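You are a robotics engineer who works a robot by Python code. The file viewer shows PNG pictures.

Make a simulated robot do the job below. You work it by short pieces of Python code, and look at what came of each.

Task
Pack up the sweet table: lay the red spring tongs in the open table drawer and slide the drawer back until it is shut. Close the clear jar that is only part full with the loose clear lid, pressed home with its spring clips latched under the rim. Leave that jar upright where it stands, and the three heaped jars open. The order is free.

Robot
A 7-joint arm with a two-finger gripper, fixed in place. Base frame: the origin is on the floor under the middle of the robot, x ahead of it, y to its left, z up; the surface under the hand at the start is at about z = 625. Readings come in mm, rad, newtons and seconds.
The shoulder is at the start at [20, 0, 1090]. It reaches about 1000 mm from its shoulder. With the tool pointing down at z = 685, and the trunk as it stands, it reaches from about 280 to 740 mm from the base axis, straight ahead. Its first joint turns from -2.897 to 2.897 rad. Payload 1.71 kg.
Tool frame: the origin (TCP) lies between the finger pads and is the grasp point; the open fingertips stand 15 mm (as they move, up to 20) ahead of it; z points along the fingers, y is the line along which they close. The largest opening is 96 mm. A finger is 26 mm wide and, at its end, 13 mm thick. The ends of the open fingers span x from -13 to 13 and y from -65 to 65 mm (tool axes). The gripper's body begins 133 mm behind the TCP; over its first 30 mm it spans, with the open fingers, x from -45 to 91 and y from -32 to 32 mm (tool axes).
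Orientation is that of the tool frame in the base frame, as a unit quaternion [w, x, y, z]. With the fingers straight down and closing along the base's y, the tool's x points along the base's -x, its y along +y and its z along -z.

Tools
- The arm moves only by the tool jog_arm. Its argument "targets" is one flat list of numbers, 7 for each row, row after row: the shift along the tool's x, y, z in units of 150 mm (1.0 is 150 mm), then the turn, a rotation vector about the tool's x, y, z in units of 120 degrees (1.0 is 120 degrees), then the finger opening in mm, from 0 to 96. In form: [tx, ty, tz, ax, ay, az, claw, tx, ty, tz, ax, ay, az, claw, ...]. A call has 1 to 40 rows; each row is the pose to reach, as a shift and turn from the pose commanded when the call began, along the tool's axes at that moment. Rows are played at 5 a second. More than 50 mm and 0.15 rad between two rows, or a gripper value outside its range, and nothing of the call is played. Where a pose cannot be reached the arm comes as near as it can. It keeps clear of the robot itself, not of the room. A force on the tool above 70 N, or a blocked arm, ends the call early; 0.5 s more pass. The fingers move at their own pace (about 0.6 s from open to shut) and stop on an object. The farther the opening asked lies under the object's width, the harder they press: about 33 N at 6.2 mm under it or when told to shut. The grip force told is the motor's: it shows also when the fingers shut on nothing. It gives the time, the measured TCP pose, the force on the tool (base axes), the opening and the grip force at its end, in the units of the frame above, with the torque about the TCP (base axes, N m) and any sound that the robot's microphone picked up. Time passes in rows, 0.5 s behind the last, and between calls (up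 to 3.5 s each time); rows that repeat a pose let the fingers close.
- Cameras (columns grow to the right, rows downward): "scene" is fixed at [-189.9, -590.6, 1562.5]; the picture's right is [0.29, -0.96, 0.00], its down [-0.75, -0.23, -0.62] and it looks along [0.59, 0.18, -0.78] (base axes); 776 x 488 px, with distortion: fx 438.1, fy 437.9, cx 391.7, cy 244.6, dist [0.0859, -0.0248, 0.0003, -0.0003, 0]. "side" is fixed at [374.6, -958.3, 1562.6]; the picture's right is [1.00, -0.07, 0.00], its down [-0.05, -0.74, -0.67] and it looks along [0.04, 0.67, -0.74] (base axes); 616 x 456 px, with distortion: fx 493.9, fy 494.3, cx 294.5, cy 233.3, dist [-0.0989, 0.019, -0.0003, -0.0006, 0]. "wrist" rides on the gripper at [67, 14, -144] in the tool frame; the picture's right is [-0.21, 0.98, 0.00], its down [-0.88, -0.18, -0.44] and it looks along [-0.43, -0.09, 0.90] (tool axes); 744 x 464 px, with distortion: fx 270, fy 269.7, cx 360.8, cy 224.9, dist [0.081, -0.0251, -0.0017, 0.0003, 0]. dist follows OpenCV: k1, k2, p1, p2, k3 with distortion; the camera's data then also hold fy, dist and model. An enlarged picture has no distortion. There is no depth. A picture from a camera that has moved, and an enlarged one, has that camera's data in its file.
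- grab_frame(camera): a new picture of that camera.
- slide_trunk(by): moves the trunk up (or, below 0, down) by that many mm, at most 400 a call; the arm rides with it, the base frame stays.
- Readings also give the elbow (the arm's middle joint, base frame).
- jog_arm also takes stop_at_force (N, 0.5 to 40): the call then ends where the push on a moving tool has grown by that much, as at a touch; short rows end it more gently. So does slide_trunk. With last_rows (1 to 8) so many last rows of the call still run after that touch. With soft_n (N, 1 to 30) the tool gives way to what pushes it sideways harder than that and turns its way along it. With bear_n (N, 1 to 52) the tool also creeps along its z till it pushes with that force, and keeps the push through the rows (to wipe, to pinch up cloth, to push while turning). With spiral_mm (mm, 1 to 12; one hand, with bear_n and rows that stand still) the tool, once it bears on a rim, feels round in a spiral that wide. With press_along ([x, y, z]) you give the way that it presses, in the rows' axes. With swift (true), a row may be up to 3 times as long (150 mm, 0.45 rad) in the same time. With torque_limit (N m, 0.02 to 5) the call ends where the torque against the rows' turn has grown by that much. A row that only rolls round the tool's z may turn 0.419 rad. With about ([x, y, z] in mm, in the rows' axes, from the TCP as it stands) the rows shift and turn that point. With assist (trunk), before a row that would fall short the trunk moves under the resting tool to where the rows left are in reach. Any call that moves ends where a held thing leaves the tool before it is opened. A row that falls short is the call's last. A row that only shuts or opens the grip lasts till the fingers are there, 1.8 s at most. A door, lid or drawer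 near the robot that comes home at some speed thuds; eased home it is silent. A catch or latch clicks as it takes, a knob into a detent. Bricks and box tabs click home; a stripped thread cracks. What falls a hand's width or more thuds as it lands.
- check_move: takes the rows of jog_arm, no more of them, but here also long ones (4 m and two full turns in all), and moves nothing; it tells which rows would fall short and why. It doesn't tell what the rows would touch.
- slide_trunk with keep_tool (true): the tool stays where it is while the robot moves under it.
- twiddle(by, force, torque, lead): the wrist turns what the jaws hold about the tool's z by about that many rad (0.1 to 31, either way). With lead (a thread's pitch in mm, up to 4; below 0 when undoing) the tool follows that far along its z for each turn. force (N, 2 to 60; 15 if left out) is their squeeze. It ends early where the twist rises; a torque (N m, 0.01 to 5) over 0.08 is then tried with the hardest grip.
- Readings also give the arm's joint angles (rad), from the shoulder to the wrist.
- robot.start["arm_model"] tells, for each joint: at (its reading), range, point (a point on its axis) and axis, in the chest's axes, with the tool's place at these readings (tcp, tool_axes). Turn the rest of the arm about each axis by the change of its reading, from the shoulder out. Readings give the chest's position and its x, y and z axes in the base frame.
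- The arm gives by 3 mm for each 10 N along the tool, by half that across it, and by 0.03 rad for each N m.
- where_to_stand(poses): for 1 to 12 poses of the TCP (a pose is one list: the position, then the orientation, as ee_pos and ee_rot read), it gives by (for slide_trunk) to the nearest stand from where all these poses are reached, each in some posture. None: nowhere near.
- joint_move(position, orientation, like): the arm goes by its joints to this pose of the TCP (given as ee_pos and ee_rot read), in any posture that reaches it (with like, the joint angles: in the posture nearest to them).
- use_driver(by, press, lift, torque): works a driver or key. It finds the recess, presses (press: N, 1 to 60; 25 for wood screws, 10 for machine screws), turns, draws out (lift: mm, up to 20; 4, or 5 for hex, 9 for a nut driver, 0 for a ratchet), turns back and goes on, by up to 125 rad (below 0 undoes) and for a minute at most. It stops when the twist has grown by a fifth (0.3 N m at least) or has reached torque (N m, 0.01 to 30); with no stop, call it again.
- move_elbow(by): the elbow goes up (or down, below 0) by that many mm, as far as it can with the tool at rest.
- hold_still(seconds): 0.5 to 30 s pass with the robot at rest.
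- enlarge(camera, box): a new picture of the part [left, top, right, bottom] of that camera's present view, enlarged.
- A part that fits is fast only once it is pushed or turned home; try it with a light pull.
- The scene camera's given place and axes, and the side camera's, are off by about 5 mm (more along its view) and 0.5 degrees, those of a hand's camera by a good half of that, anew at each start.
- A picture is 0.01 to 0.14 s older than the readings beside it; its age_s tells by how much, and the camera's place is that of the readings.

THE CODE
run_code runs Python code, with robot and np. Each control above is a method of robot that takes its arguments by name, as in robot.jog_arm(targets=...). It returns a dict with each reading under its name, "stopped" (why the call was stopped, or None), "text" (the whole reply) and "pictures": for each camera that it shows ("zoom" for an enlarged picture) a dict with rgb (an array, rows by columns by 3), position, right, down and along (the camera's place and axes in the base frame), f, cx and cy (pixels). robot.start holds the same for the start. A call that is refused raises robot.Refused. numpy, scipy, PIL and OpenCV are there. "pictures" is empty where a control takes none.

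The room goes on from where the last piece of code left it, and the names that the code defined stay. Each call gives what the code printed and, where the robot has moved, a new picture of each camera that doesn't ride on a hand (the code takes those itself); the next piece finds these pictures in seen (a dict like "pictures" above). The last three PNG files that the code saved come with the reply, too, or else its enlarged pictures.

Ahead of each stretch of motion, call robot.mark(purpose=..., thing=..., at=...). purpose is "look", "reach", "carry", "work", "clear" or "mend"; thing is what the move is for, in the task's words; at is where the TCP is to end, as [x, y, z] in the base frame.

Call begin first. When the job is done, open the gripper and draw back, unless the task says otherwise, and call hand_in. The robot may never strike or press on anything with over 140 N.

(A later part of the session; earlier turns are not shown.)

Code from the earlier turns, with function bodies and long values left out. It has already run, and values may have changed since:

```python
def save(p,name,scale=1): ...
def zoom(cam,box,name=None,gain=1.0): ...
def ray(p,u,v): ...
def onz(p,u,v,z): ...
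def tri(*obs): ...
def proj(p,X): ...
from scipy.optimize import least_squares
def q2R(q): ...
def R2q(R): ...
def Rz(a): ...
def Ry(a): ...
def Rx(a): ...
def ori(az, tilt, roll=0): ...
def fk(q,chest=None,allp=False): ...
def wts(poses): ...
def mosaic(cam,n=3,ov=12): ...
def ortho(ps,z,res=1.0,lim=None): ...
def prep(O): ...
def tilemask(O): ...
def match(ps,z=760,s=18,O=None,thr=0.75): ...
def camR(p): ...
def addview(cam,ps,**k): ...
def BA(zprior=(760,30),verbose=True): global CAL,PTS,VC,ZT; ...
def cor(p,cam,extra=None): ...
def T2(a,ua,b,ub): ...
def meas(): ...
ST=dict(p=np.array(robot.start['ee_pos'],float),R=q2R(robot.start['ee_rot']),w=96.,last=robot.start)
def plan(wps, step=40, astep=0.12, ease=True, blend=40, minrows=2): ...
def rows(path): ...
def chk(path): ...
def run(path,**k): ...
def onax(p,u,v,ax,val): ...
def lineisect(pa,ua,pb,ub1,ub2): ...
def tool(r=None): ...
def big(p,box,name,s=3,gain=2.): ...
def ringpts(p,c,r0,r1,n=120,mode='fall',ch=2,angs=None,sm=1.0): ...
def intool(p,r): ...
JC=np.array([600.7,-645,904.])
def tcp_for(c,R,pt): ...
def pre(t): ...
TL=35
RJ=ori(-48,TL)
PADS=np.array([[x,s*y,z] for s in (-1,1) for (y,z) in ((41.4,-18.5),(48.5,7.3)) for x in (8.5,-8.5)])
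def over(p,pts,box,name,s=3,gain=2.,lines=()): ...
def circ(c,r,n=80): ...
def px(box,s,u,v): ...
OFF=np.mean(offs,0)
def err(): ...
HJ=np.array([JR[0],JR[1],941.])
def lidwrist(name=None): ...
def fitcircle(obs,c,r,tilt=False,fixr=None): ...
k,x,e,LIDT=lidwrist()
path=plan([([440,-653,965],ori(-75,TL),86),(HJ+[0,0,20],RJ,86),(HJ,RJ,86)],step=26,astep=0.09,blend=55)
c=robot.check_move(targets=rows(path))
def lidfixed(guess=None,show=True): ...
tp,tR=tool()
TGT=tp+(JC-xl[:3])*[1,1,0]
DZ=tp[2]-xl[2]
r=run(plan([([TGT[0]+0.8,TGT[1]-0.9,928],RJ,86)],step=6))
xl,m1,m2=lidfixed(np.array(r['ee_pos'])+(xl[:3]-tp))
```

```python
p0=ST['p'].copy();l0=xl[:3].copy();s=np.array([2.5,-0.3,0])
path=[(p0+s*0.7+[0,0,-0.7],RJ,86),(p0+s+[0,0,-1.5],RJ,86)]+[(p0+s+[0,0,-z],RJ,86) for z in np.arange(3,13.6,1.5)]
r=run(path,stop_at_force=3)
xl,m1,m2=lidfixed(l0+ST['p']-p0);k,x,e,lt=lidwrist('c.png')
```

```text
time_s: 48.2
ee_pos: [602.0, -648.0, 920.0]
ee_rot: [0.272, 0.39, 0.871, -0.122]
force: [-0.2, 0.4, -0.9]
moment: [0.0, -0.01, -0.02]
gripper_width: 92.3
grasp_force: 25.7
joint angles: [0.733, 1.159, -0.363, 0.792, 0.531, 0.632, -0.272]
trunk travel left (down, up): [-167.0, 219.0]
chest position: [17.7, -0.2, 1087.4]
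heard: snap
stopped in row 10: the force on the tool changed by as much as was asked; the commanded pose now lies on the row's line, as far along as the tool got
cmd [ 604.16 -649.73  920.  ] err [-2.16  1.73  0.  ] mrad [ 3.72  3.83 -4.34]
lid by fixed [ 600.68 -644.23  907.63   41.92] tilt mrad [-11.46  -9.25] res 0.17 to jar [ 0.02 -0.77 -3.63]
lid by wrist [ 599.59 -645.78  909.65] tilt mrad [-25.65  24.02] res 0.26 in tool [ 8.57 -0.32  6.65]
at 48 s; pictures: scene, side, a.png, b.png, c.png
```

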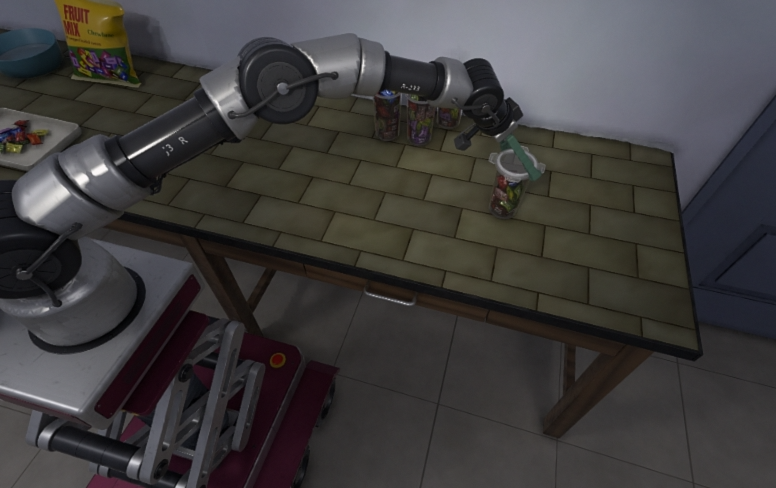

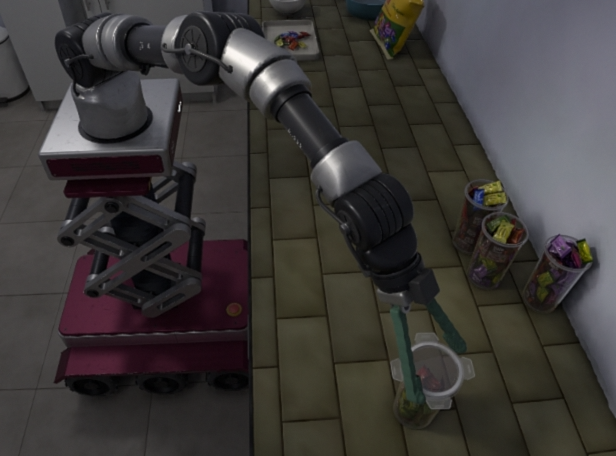

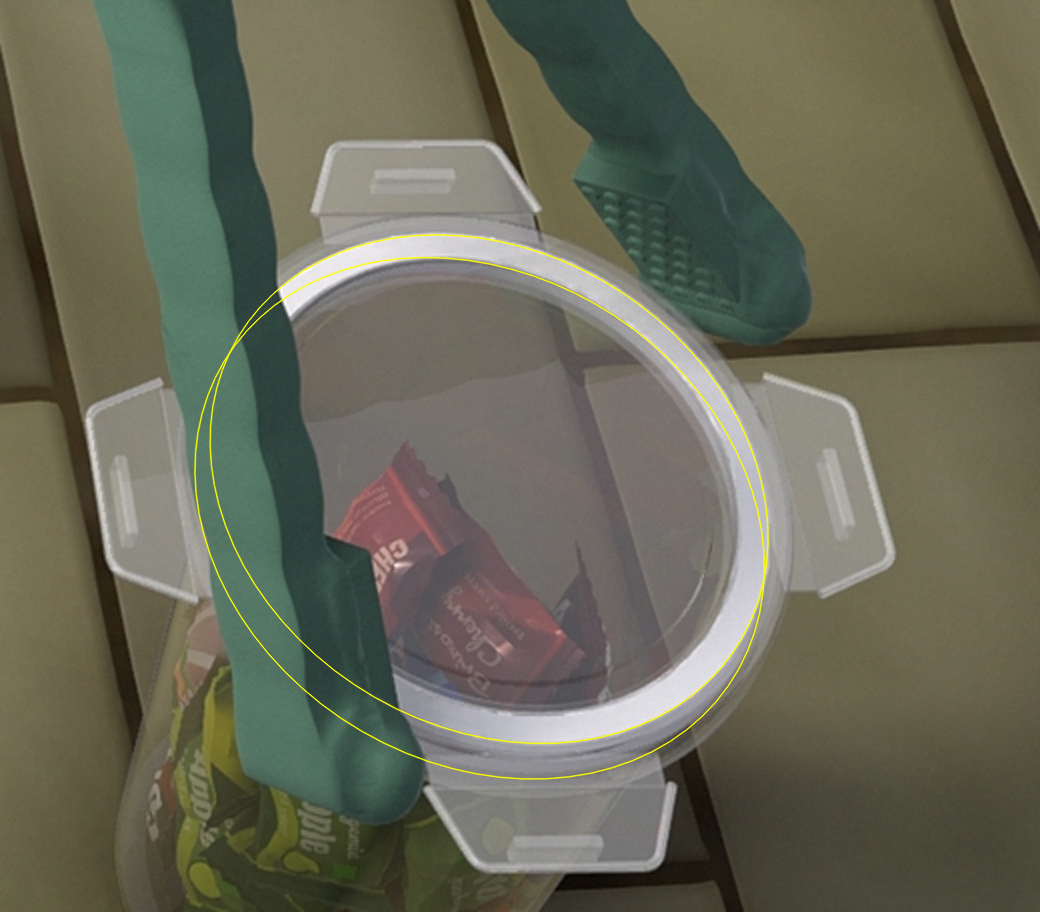

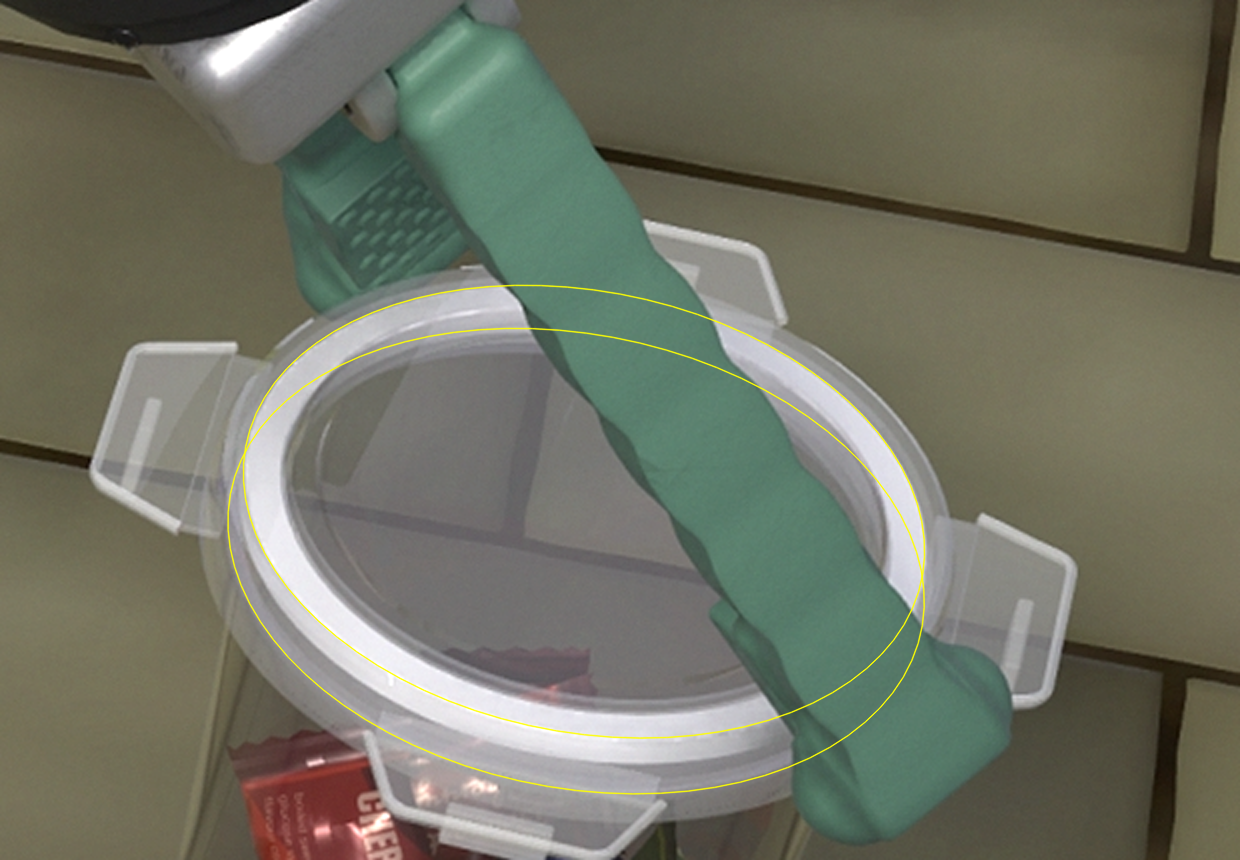

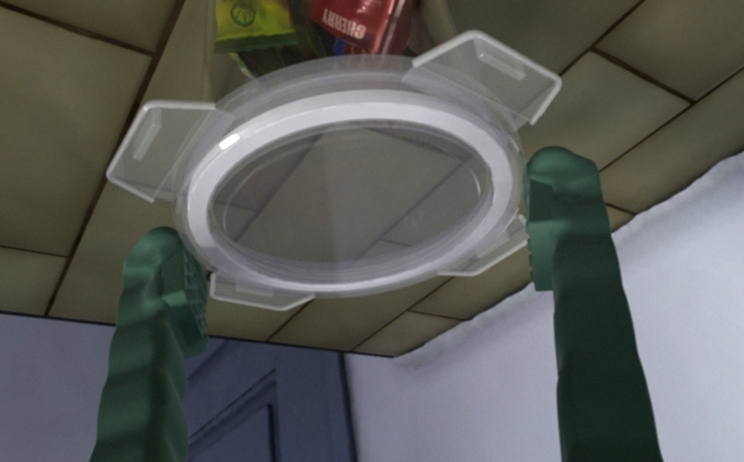

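```python
p0=ST['p'].copy()
robot.mark(purpose='work',thing='loose clear lid',at=[float(v) for v in p0-[0,0,3]])
r=run([(p0+[0,0,-z],RJ,86) for z in np.arange(1,7.1,1)],stop_at_force=16)
xl,m1,m2=lidfixed(xl[:3]);k,x,e,lt=lidwrist('c.png')
```

```text
time_s: 49.8
ee_pos: [602.3, -647.7, 919.7]
ee_rot: [0.275, 0.39, 0.87, -0.124]
force: [0.3, 1.9, 7.7]
moment: [-0.01, 0.14, -0.02]
gripper_width: 92.3
grasp_force: 26.0
joint angles: [0.731, 1.161, -0.363, 0.794, 0.531, 0.623, -0.272]
trunk travel left (down, up): [-167.0, 219.0]
chest position: [18.1, 0.8, 1086.3]
cmd [ 604.16 -649.73  913.  ] err [-1.86  2.03  6.7 ] mrad [-2.34 -0.4  -5.48]
lid by fixed [ 601.01 -644.14  907.3    41.98] tilt mrad [-8.12 -7.05] res 0.16 to jar [-0.31 -0.86 -3.3 ]
lid by wrist [ 601.04 -646.7   909.12] tilt mrad [-5.49  0.84] res 0.14 in tool [ 7.39 -0.26  7.74]
at 50 s; pictures: scene, side, a.png, b.png, c.png
```

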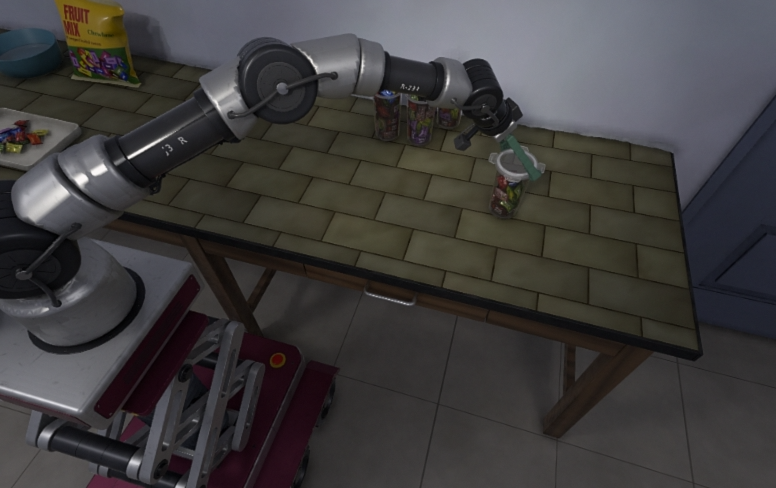

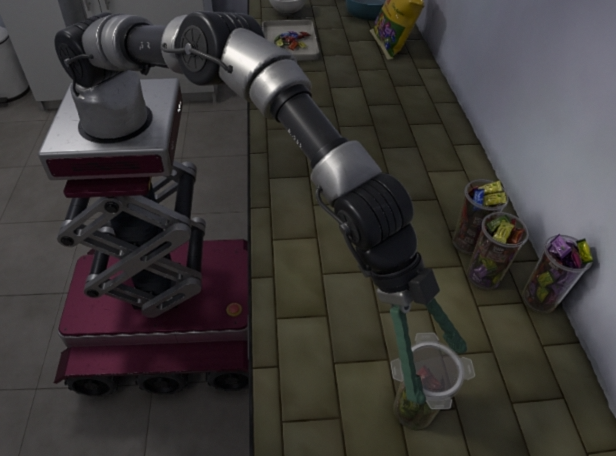

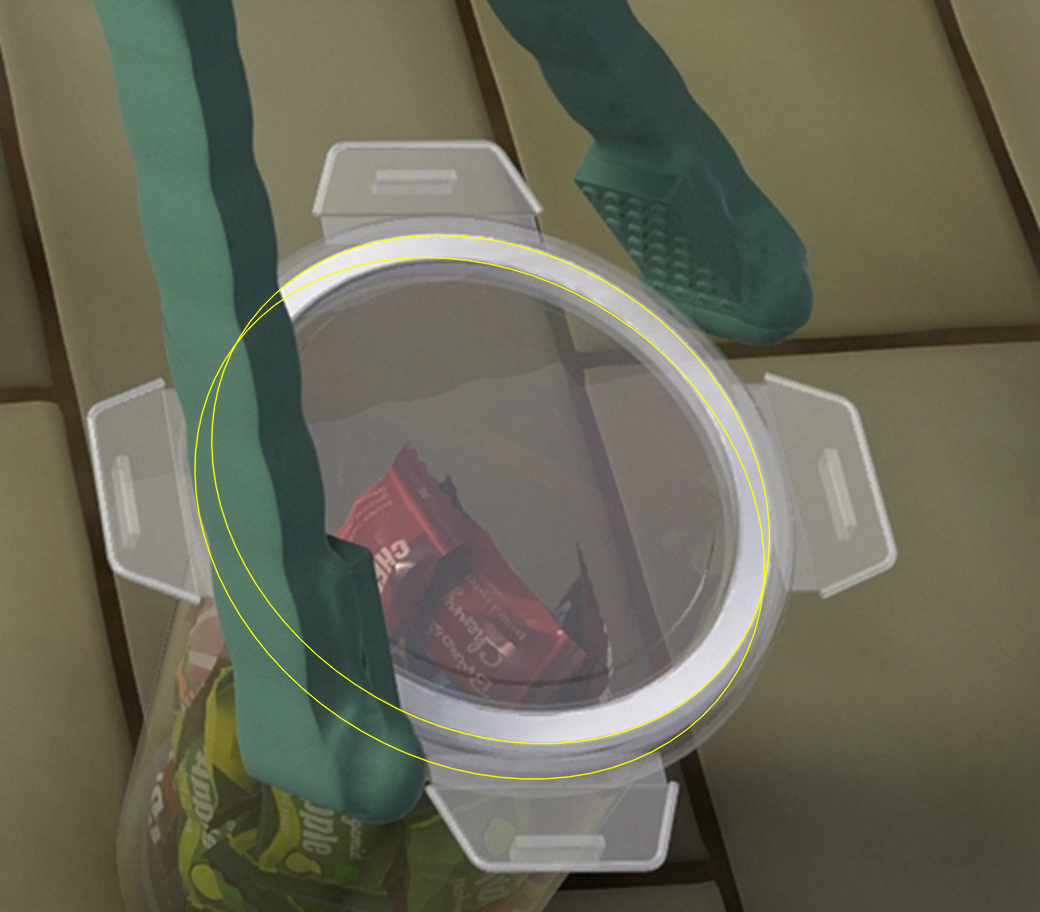

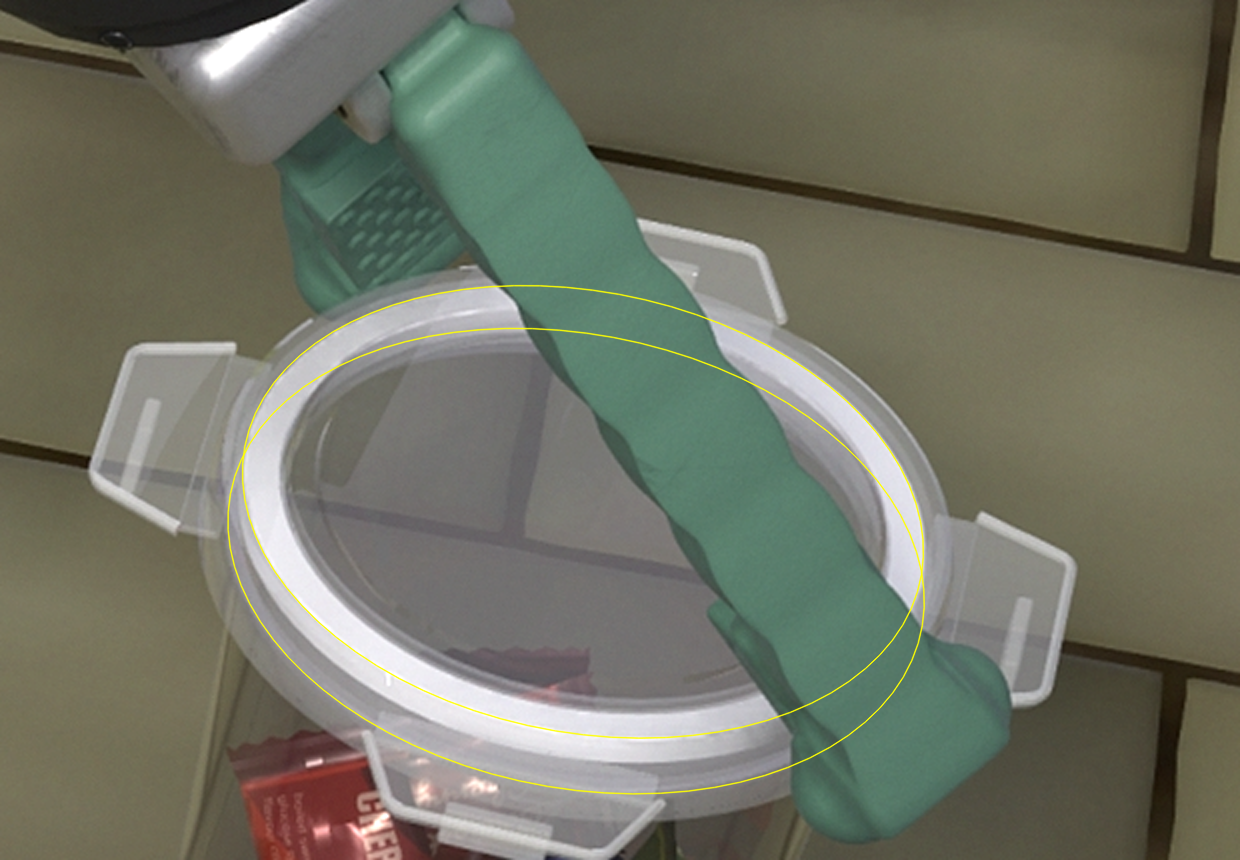

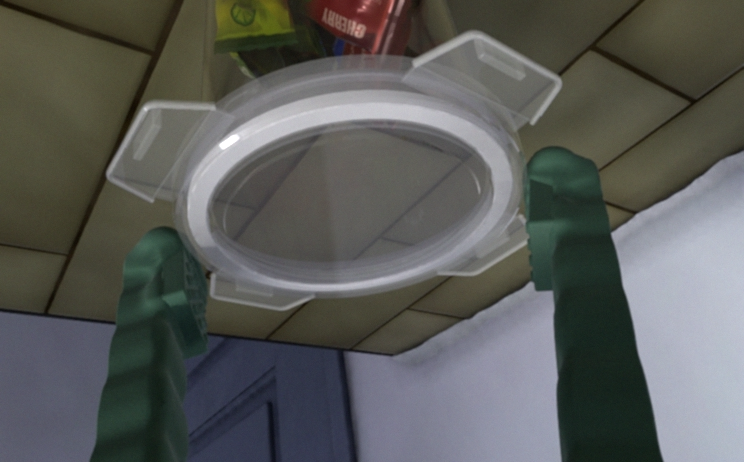

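```python
p1=ST['p'].copy()
r=run([(p1+[0,0.1*z,-z],RJ,86) for z in np.arange(1,8.1,1)],stop_at_force=13)
xl,m1,m2=lidfixed(xl[:3]);k,x,e,lt=lidwrist('c.png')
```

```text
time_s: 51.7
ee_pos: [602.1, -647.7, 920.0]
ee_rot: [0.278, 0.388, 0.869, -0.127]
force: [0.0, -0.8, 19.7]
moment: [-0.09, 0.12, 0.01]
gripper_width: 92.3
grasp_force: 25.6
joint angles: [0.73, 1.157, -0.358, 0.808, 0.531, 0.602, -0.279]
trunk travel left (down, up): [-167.0, 219.0]
chest position: [16.9, 1.3, 1087.7]
cmd [ 604.16 -648.93  905.  ] err [-2.06  1.23 15.  ] mrad [-11.24  -3.36  -3.68]
lid by fixed [ 601.31 -644.24  907.22   41.96] tilt mrad [-7.75 -6.94] res 0.17 to jar [-0.61 -0.76 -3.22]
lid by wrist [ 600.72 -646.53  908.99] tilt mrad [-2.97  8.5 ] res 0.1 in tool [ 7.87 -0.19  7.91]
at 52 s; pictures: scene, side, a.png, b.png, c.png
```

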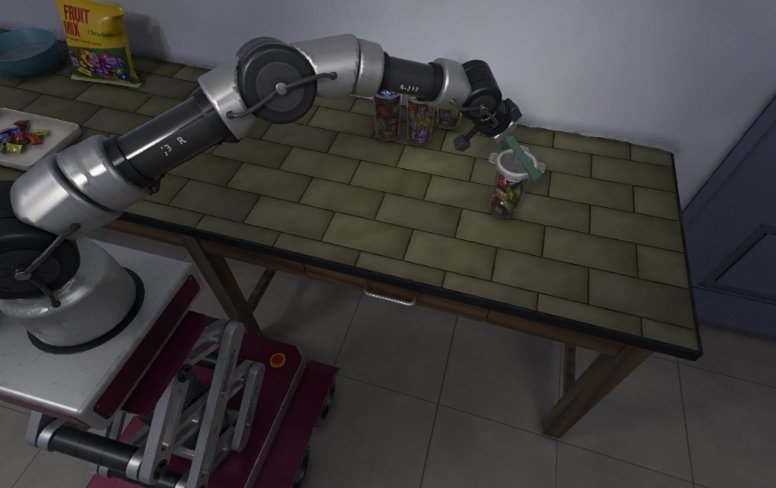

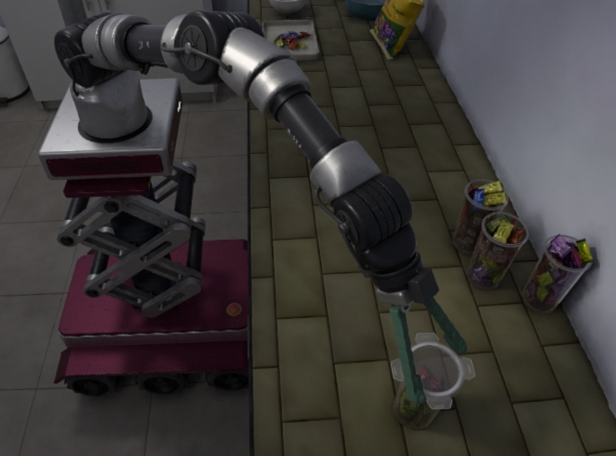

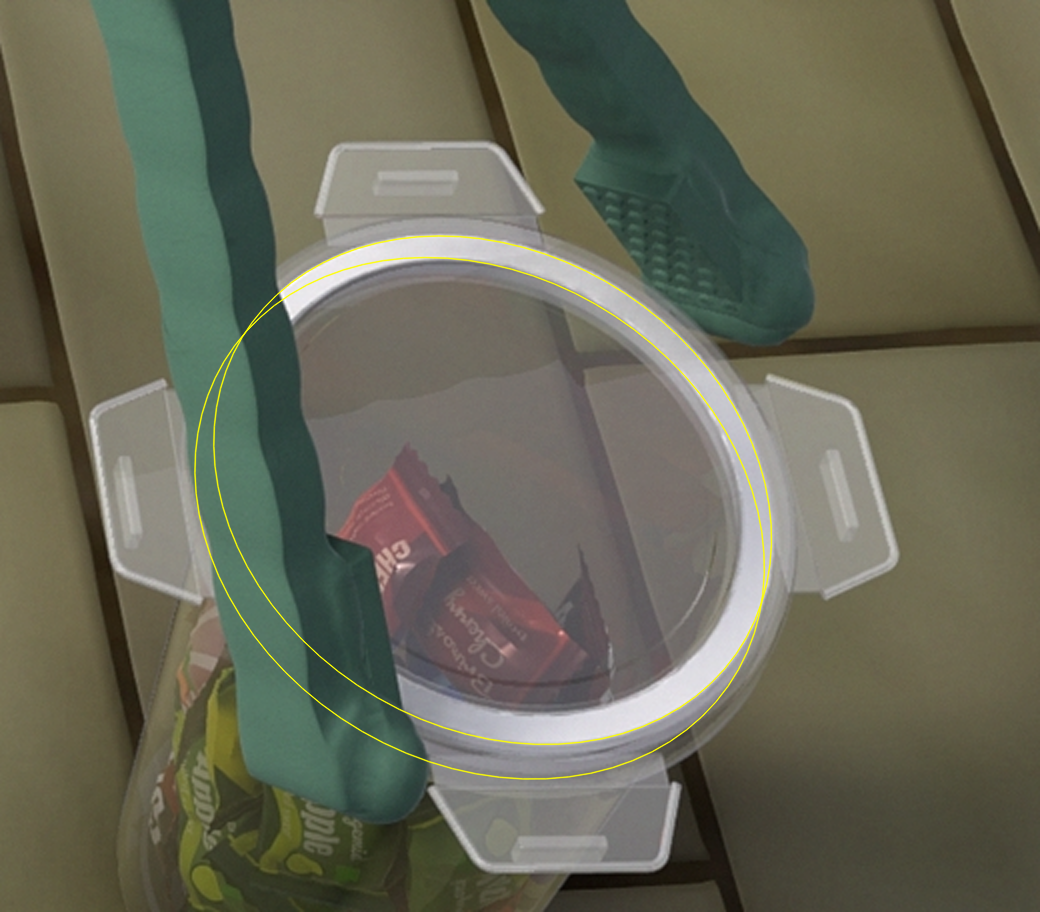

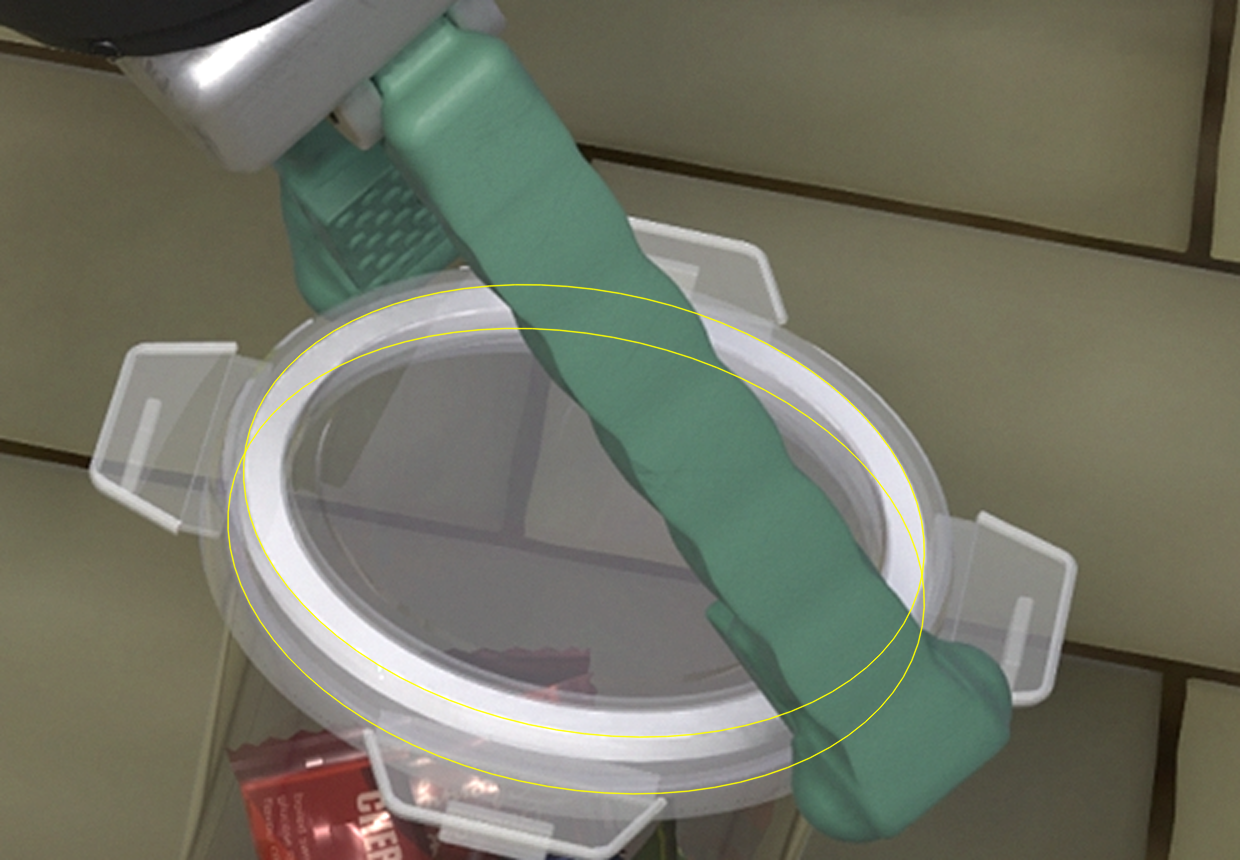

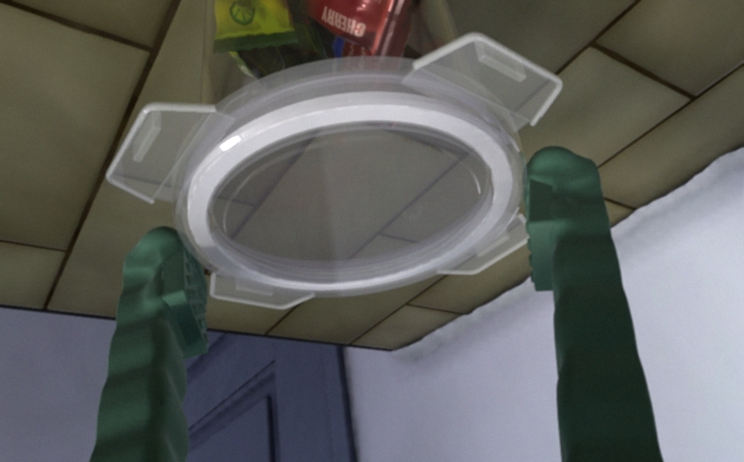

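```python
p1=ST['p'].copy();pu=np.array([604.16,-649.9,918.5])
robot.mark(purpose='clear',thing='loose clear lid',at=[604,-650,946])
path=[(p1+(pu-p1)*t,RJ,86) for t in (0.3,0.7,1)]+[(pu,RJ,96)]+[(pu+[0,0,z],RJ,96) for z in (3,9,17,24,28)]
r=run(path)
xl,m1,m2=lidfixed(xl[:3])
```

```text
time_s: 54.5
ee_pos: [603.9, -646.7, 947.4]
ee_rot: [0.272, 0.389, 0.872, -0.122]
force: [0.4, -0.7, 0.7]
moment: [0.03, 0.01, -0.02]
gripper_width: 96.0
grasp_force: 0.0
joint angles: [0.733, 1.136, -0.374, 0.761, 0.513, 0.686, -0.248]
trunk travel left (down, up): [-167.0, 219.0]
chest position: [17.8, 0.3, 1087.0]
cmd [ 604.16 -649.9   946.5 ] err [-0.26  3.2   0.9 ] mrad [ 3.42  4.62 -1.82]
lid by fixed [ 601.71 -643.42  906.59   41.9 ] tilt mrad [-1.98 -8.24] res 0.19 to jar [-1.01 -1.58 -2.59]
at 55 s; pictures: scene, side, a.png, b.png
```

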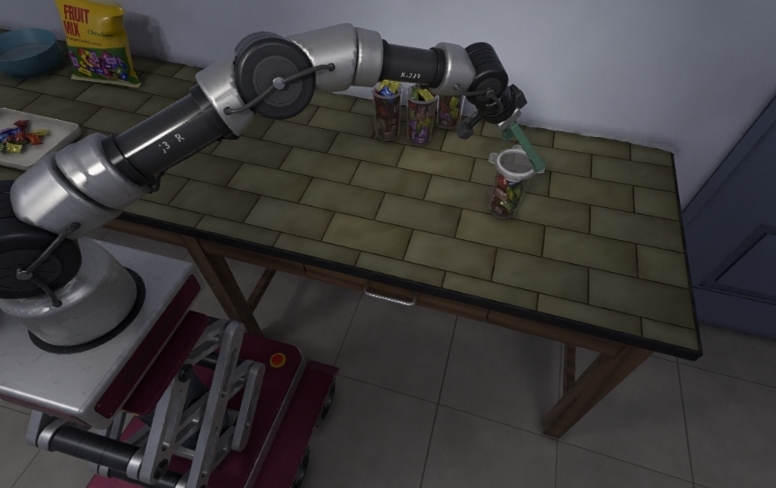

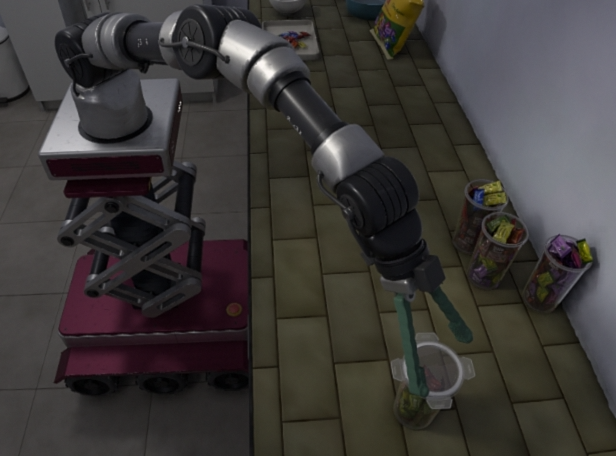

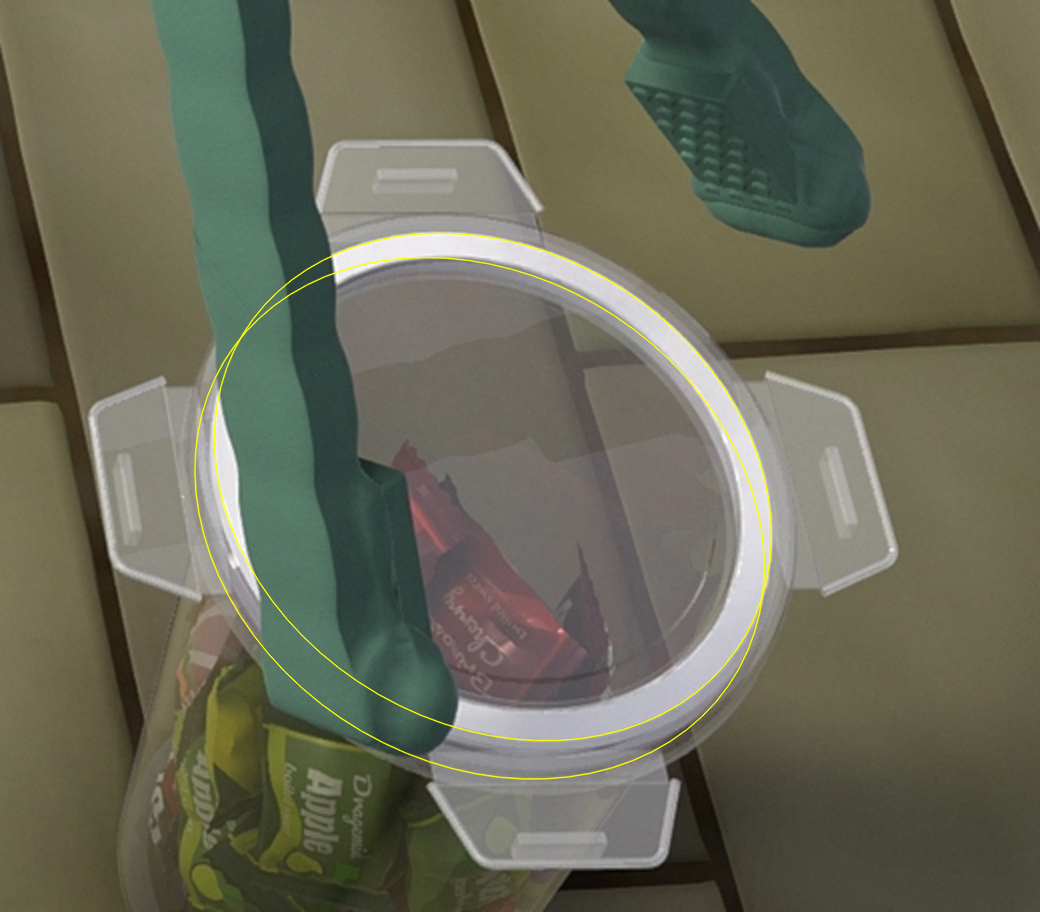

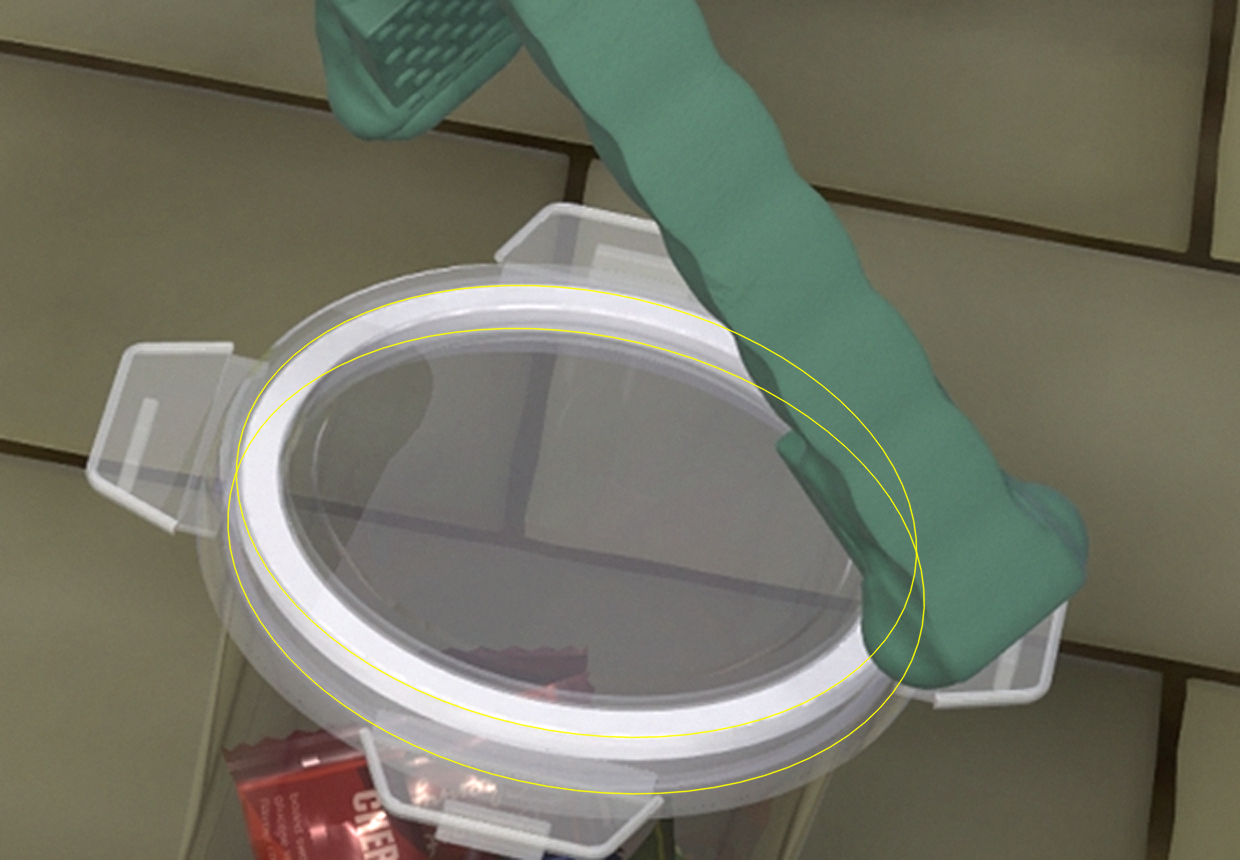

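```python
C=xl[:3].copy()
for nm,us,uc in (('+y base-x',(316,213),(173,531)),('+y base+x',(541,210),(233,344)),('+x base+y',(767,374),(497,258)),('-x base+y',(165,378),(364,730)),('-x base-y',(199,599),(661,800)),('-y base-x',(430,786),(934,707))):
    X,e=T2(m1,px([50,0],2,*us),m2,px([80,30],2,*uc));d=X-C;print(nm,d,e,np.degrees(np.arctan2(d[1],d[0])))
a=cor(m1,'side')
Q=[onz(a,*px([50,0],2,*u),905.8) for u in ((316,213),(541,210),(767,374),(823,594),(679,781),(430,786),(199,599),(165,378))]
Q=np.array(Q);print(Q.mean(0));d=(Q[0]+Q[1]-Q[4]-Q[5])/2;print(np.linalg.norm(d),np.degrees(np.arctan2(d[1],d[0])));d=(Q[2]+Q[3]-Q[6]-Q[7])/2;print(np.linalg.norm(d),np.degrees(np.arctan2(d[1],d[0])))
SP=np.array([6.3,0,8.3]) # lower end-ball centre of a fingertip
def clip_pose(az,t,h,s=12.5,off=np.array([0.8,2.3,-1])):
    R=ori(az,t);f=np.array([np.cos(np.radians(az)),np.sin(np.radians(az)),0])
    return np.array([C[0],C[1],905.3+h])-f*s-off-R@SP,R
for a1,a2 in ((-3,-93),(-93,-3)):
  for t in (70,80):
    wp=[(*clip_pose(a1,t,25),96),(*clip_pose(a1,t,-10),96),(*clip_pose(a1,t,28),96),(*clip_pose(-48,50,28),96),(*clip_pose(a2,t,25),96),(*clip_pose(a2,t,-10),96)]
    print(a1,t,end=' ');chk(wp)
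```

```text
+y base-x [-15.62  47.71  -2.57] [0.4, 0.4] 108.12331541903842
+y base+x [20.25 45.41 -1.36] [0.2, 0.2] 65.96022593500483
+x base+y [48.21 15.11 -2.43] [0.3, 0.3] 17.40526431658159
-x base+y [-46.15  20.08  -1.58] [0.4, 0.4] 156.48316108560724
-x base-y [-48.57 -16.19  -1.5 ] [0.2, 0.2] -161.56783414399985
-y base-x [-20.67 -46.59  -3.  ] [0.4, 0.4] -113.92998866984773
[ 601.32 -644.29  905.8 ]
94.30232620665274 86.98433800944996
94.12066530915381 -3.2624416859233425
-3 70 6 rows: every row is in reach
-3 80 6 rows: every row is in reach
-93 70 6 rows: every row is in reach
-93 80 6 rows: every row is in reach
at 55 s; pictures: scene, side
```

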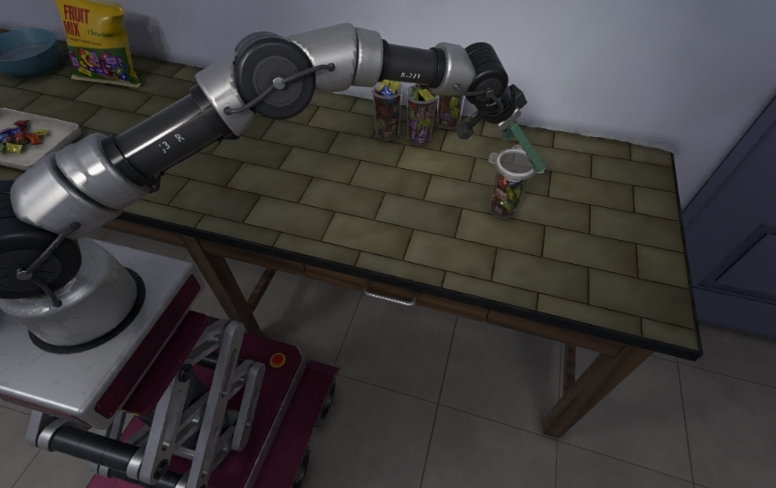

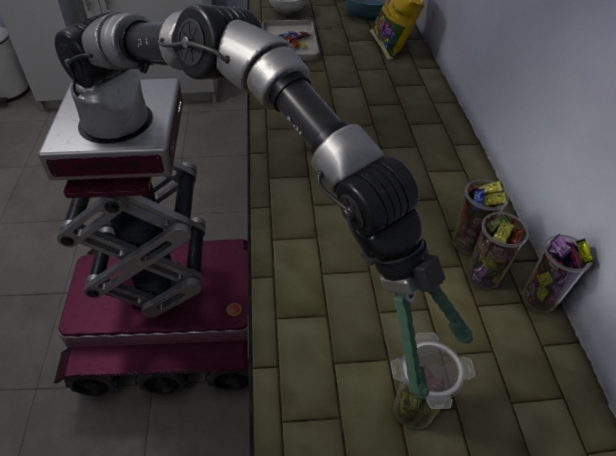

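```python
C[:2]=[601.4,-644.1];TH=78;AZ=-93.1
robot.mark(purpose='reach',thing='spring clips of the lid',at=[float(v) for v in clip_pose(AZ,TH,15)[0]])
path=plan([(*clip_pose(AZ,TH,32),96)],step=25,astep=0.08)
path+=[(*clip_pose(AZ,TH,h),96) for h in (27,21,17,15)]
c=robot.check_move(targets=rows(path));print(len(path),c['text'])
if 'every row' in c['text']: r=run(path)
def views(off=OFF,pads=True):
    global n1,n2,n3
    tp,tR=tool();W=tp+PADS@tR.T
    n1=zoom('side',[382,318,482,412]);n2=zoom('scene',[474,128,560,190]);n3=zoom('wrist',[230,120,510,320])
    over(cor(n1,'side'),W+off if pads else [],[50,0,570,456],'a.png',2,1.7);over(cor(n2,'scene'),W+off if pads else [],[80,30,700,460],'b.png',2,1.7);over(cor(n3,'wrist'),[],[50,0,700,464],'c.png',2,2)
views()
```

```text
20 every row is in reach
time_s: 59.0
ee_pos: [600.5, -624.7, 929.1]
ee_rot: [0.431, 0.563, 0.534, -0.459]
force: [-0.5, 0.3, -0.4]
moment: [0.01, 0.0, -0.02]
gripper_width: 96.0
grasp_force: 0.0
joint angles: [0.147, 1.78, -1.7, 0.941, 0.599, 0.576, 1.293]
trunk travel left (down, up): [-167.0, 219.0]
chest position: [17.8, 0.3, 1087.0]
cmd [ 601.64 -627.12  929.19] err [-1.14  2.42 -0.09] mrad [-1.7   5.01 -2.74]
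at 59 s; pictures: scene, side, a.png, b.png, c.png
```

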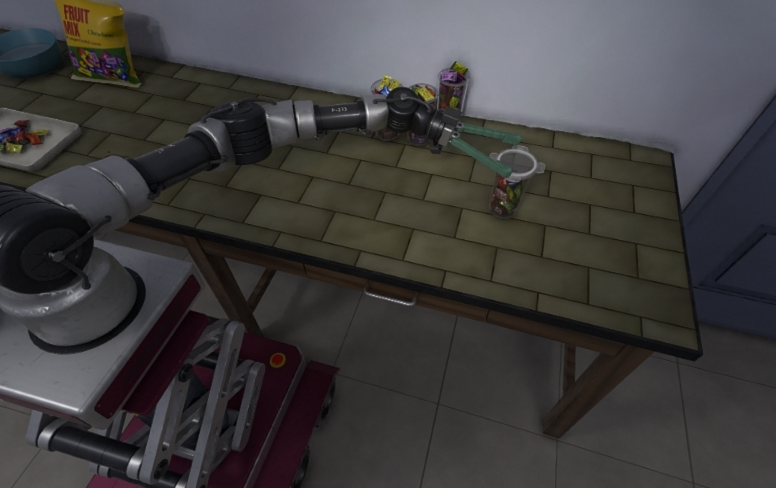

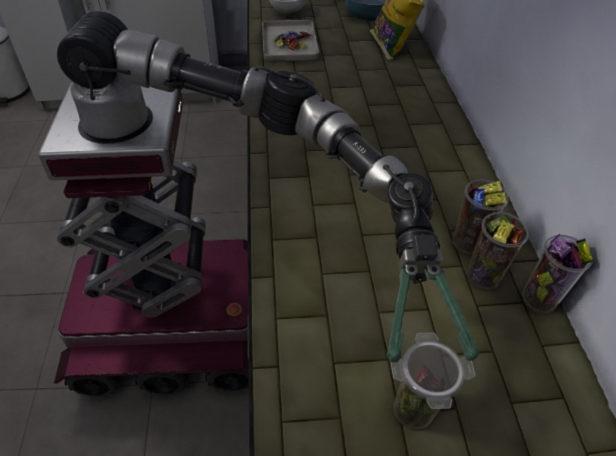

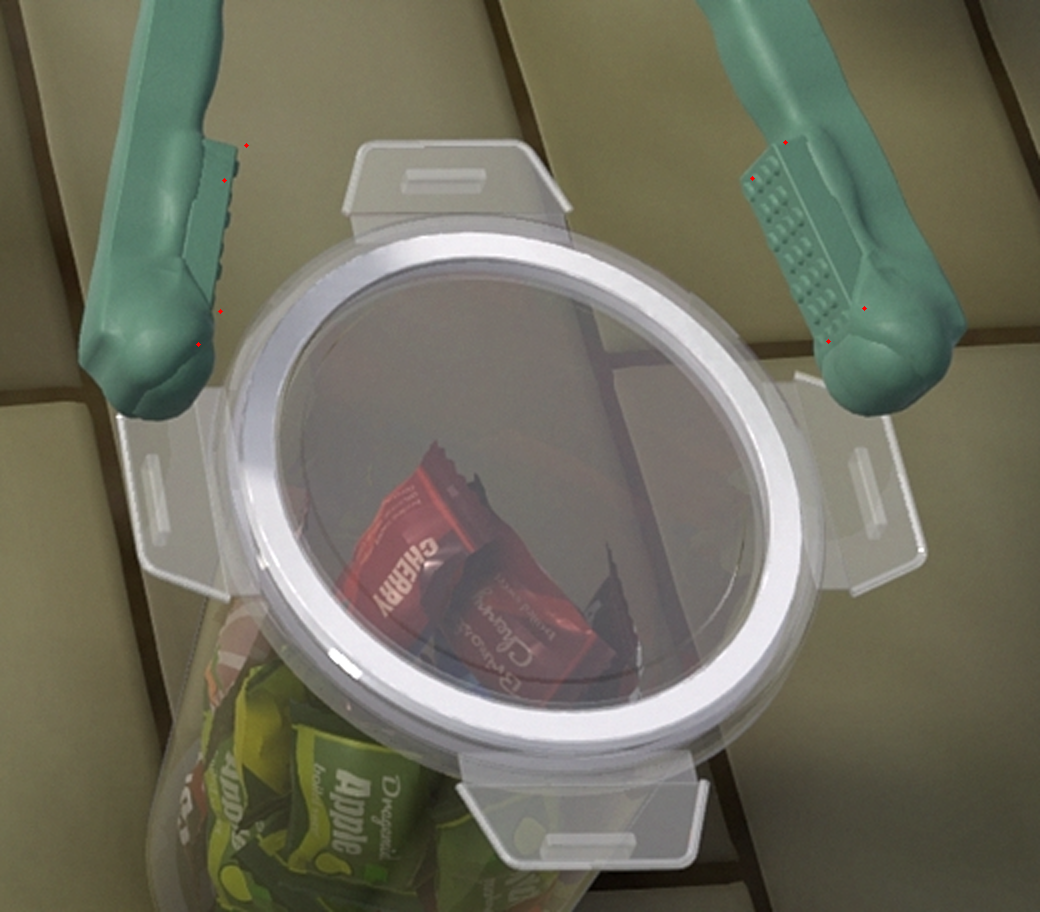

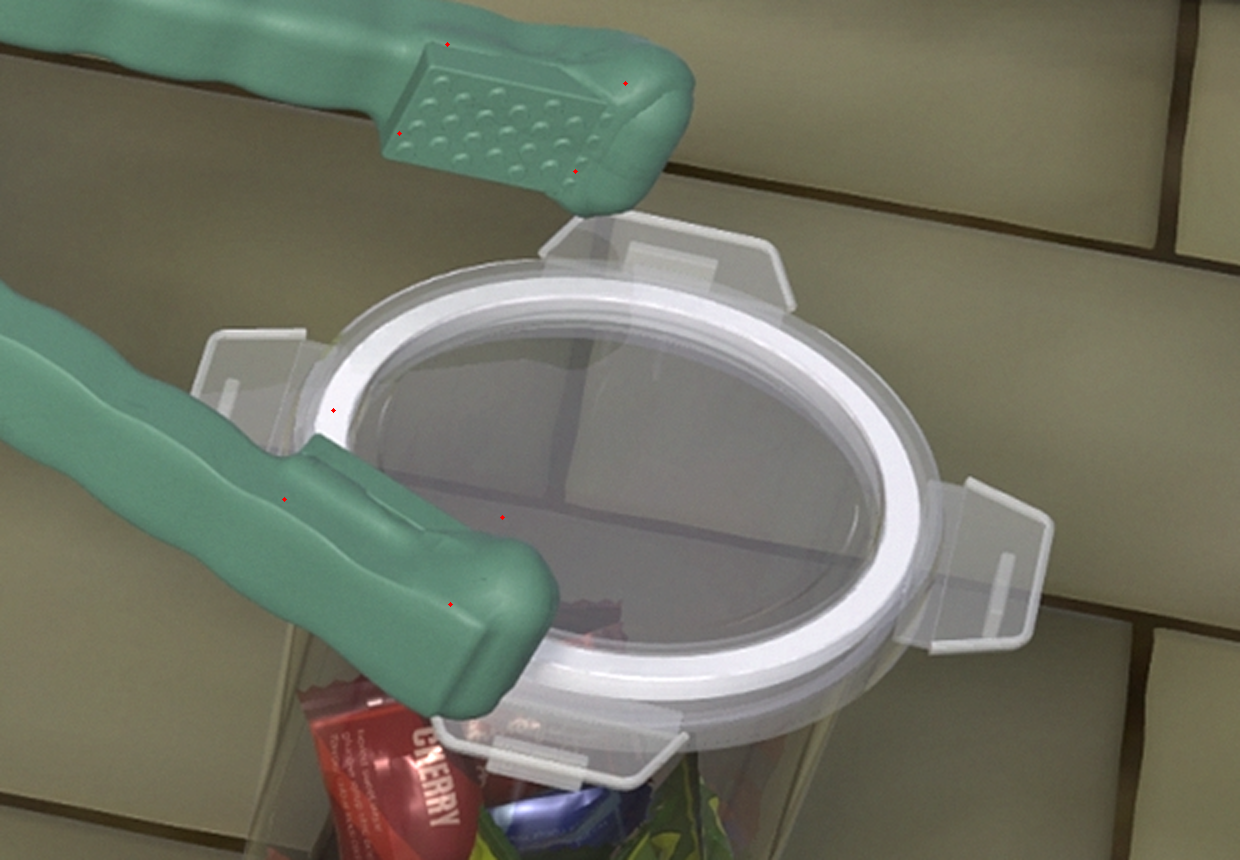

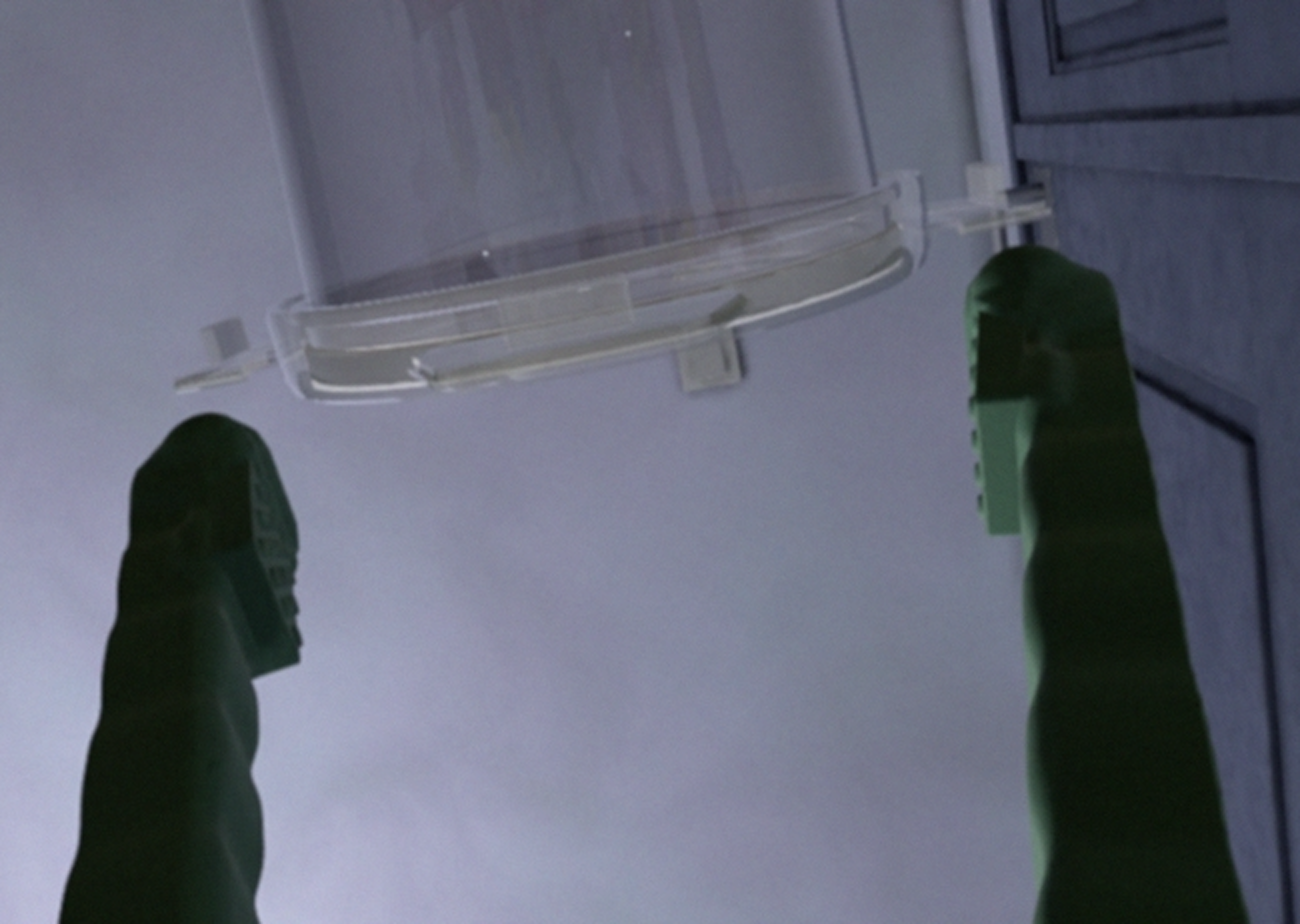

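```python
def fingoff(obs):
    tp,tR=tool();o=[]
    for us,uc,pt in obs:
        X,e=T2(n1,px([50,0],2,*us),n2,px([80,30],2,*uc));o.append(X-tR@pt);print(o[-1],e)
    return np.mean(o,0)
tc=fingoff((((778,146),(428,65),[-8.5,41.4,-18.5]),((741,178),(383,154),[8.5,41.4,-18.5]),((238,147),(319,433),[-8.5,-41.4,-18.5])))
def rel(tc,az):
    tp,tR=tool();d=tc+tR@SP-[C[0],C[1],905.3];f=Rz(az);return f.T@d
print('cmd offset',tc-ST['p'],'ball mid (fwd,left,up)',rel(tc,AZ));OF1=tc-ST['p'];print(ST['last']['elbow'])
```

```text
[ 603.1  -620.16  924.42] [0.1, 0.1]
[ 601.99 -620.36  925.51] [0.4, 0.4]
[ 602.02 -620.73  925.42] [0.4, 0.4]
cmd offset [ 0.72  6.7  -4.07] ball mid (fwd,left,up) [-16.88  -0.37  11.94]
[408.1, -94.7, 1009.5]
at 59 s; pictures: none, as the robot has not moved
```

```python
robot.mark(purpose='work',thing='spring clips of the lid',at=[float(v) for v in clip_pose(AZ,TH,-6,12,OF1)[0]])
path=[(*clip_pose(AZ,TH,h,s,OF1),96) for h,s in ((11.3,14),(10,11.7))]+[(*clip_pose(AZ,TH,h,11.7,OF1),96) for h in np.arange(8,-4.1,-2)]
r=run(path,stop_at_force=8)
views(pads=False)
```

```text
time_s: 61.5
ee_pos: [600.8, -629.6, 920.0]
ee_rot: [0.436, 0.564, 0.53, -0.46]
force: [-0.6, 1.5, 2.9]
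moment: [-0.01, -0.02, 0.0]
gripper_width: 96.3
grasp_force: 0.5
joint angles: [0.168, 1.801, -1.716, 0.906, 0.59, 0.585, 1.337]
trunk travel left (down, up): [-167.0, 219.0]
chest position: [17.6, 0.3, 1087.0]
stopped in row 9: the force on the tool changed by as much as was asked; the commanded pose now lies on the row's line, as far along as the tool got
cmd [ 601.68 -632.32  920.  ] err [-0.88  2.72  0.  ] mrad [-11.19  -3.58  -4.61]
at 62 s; pictures: scene, side, a.png, b.png, c.png
```

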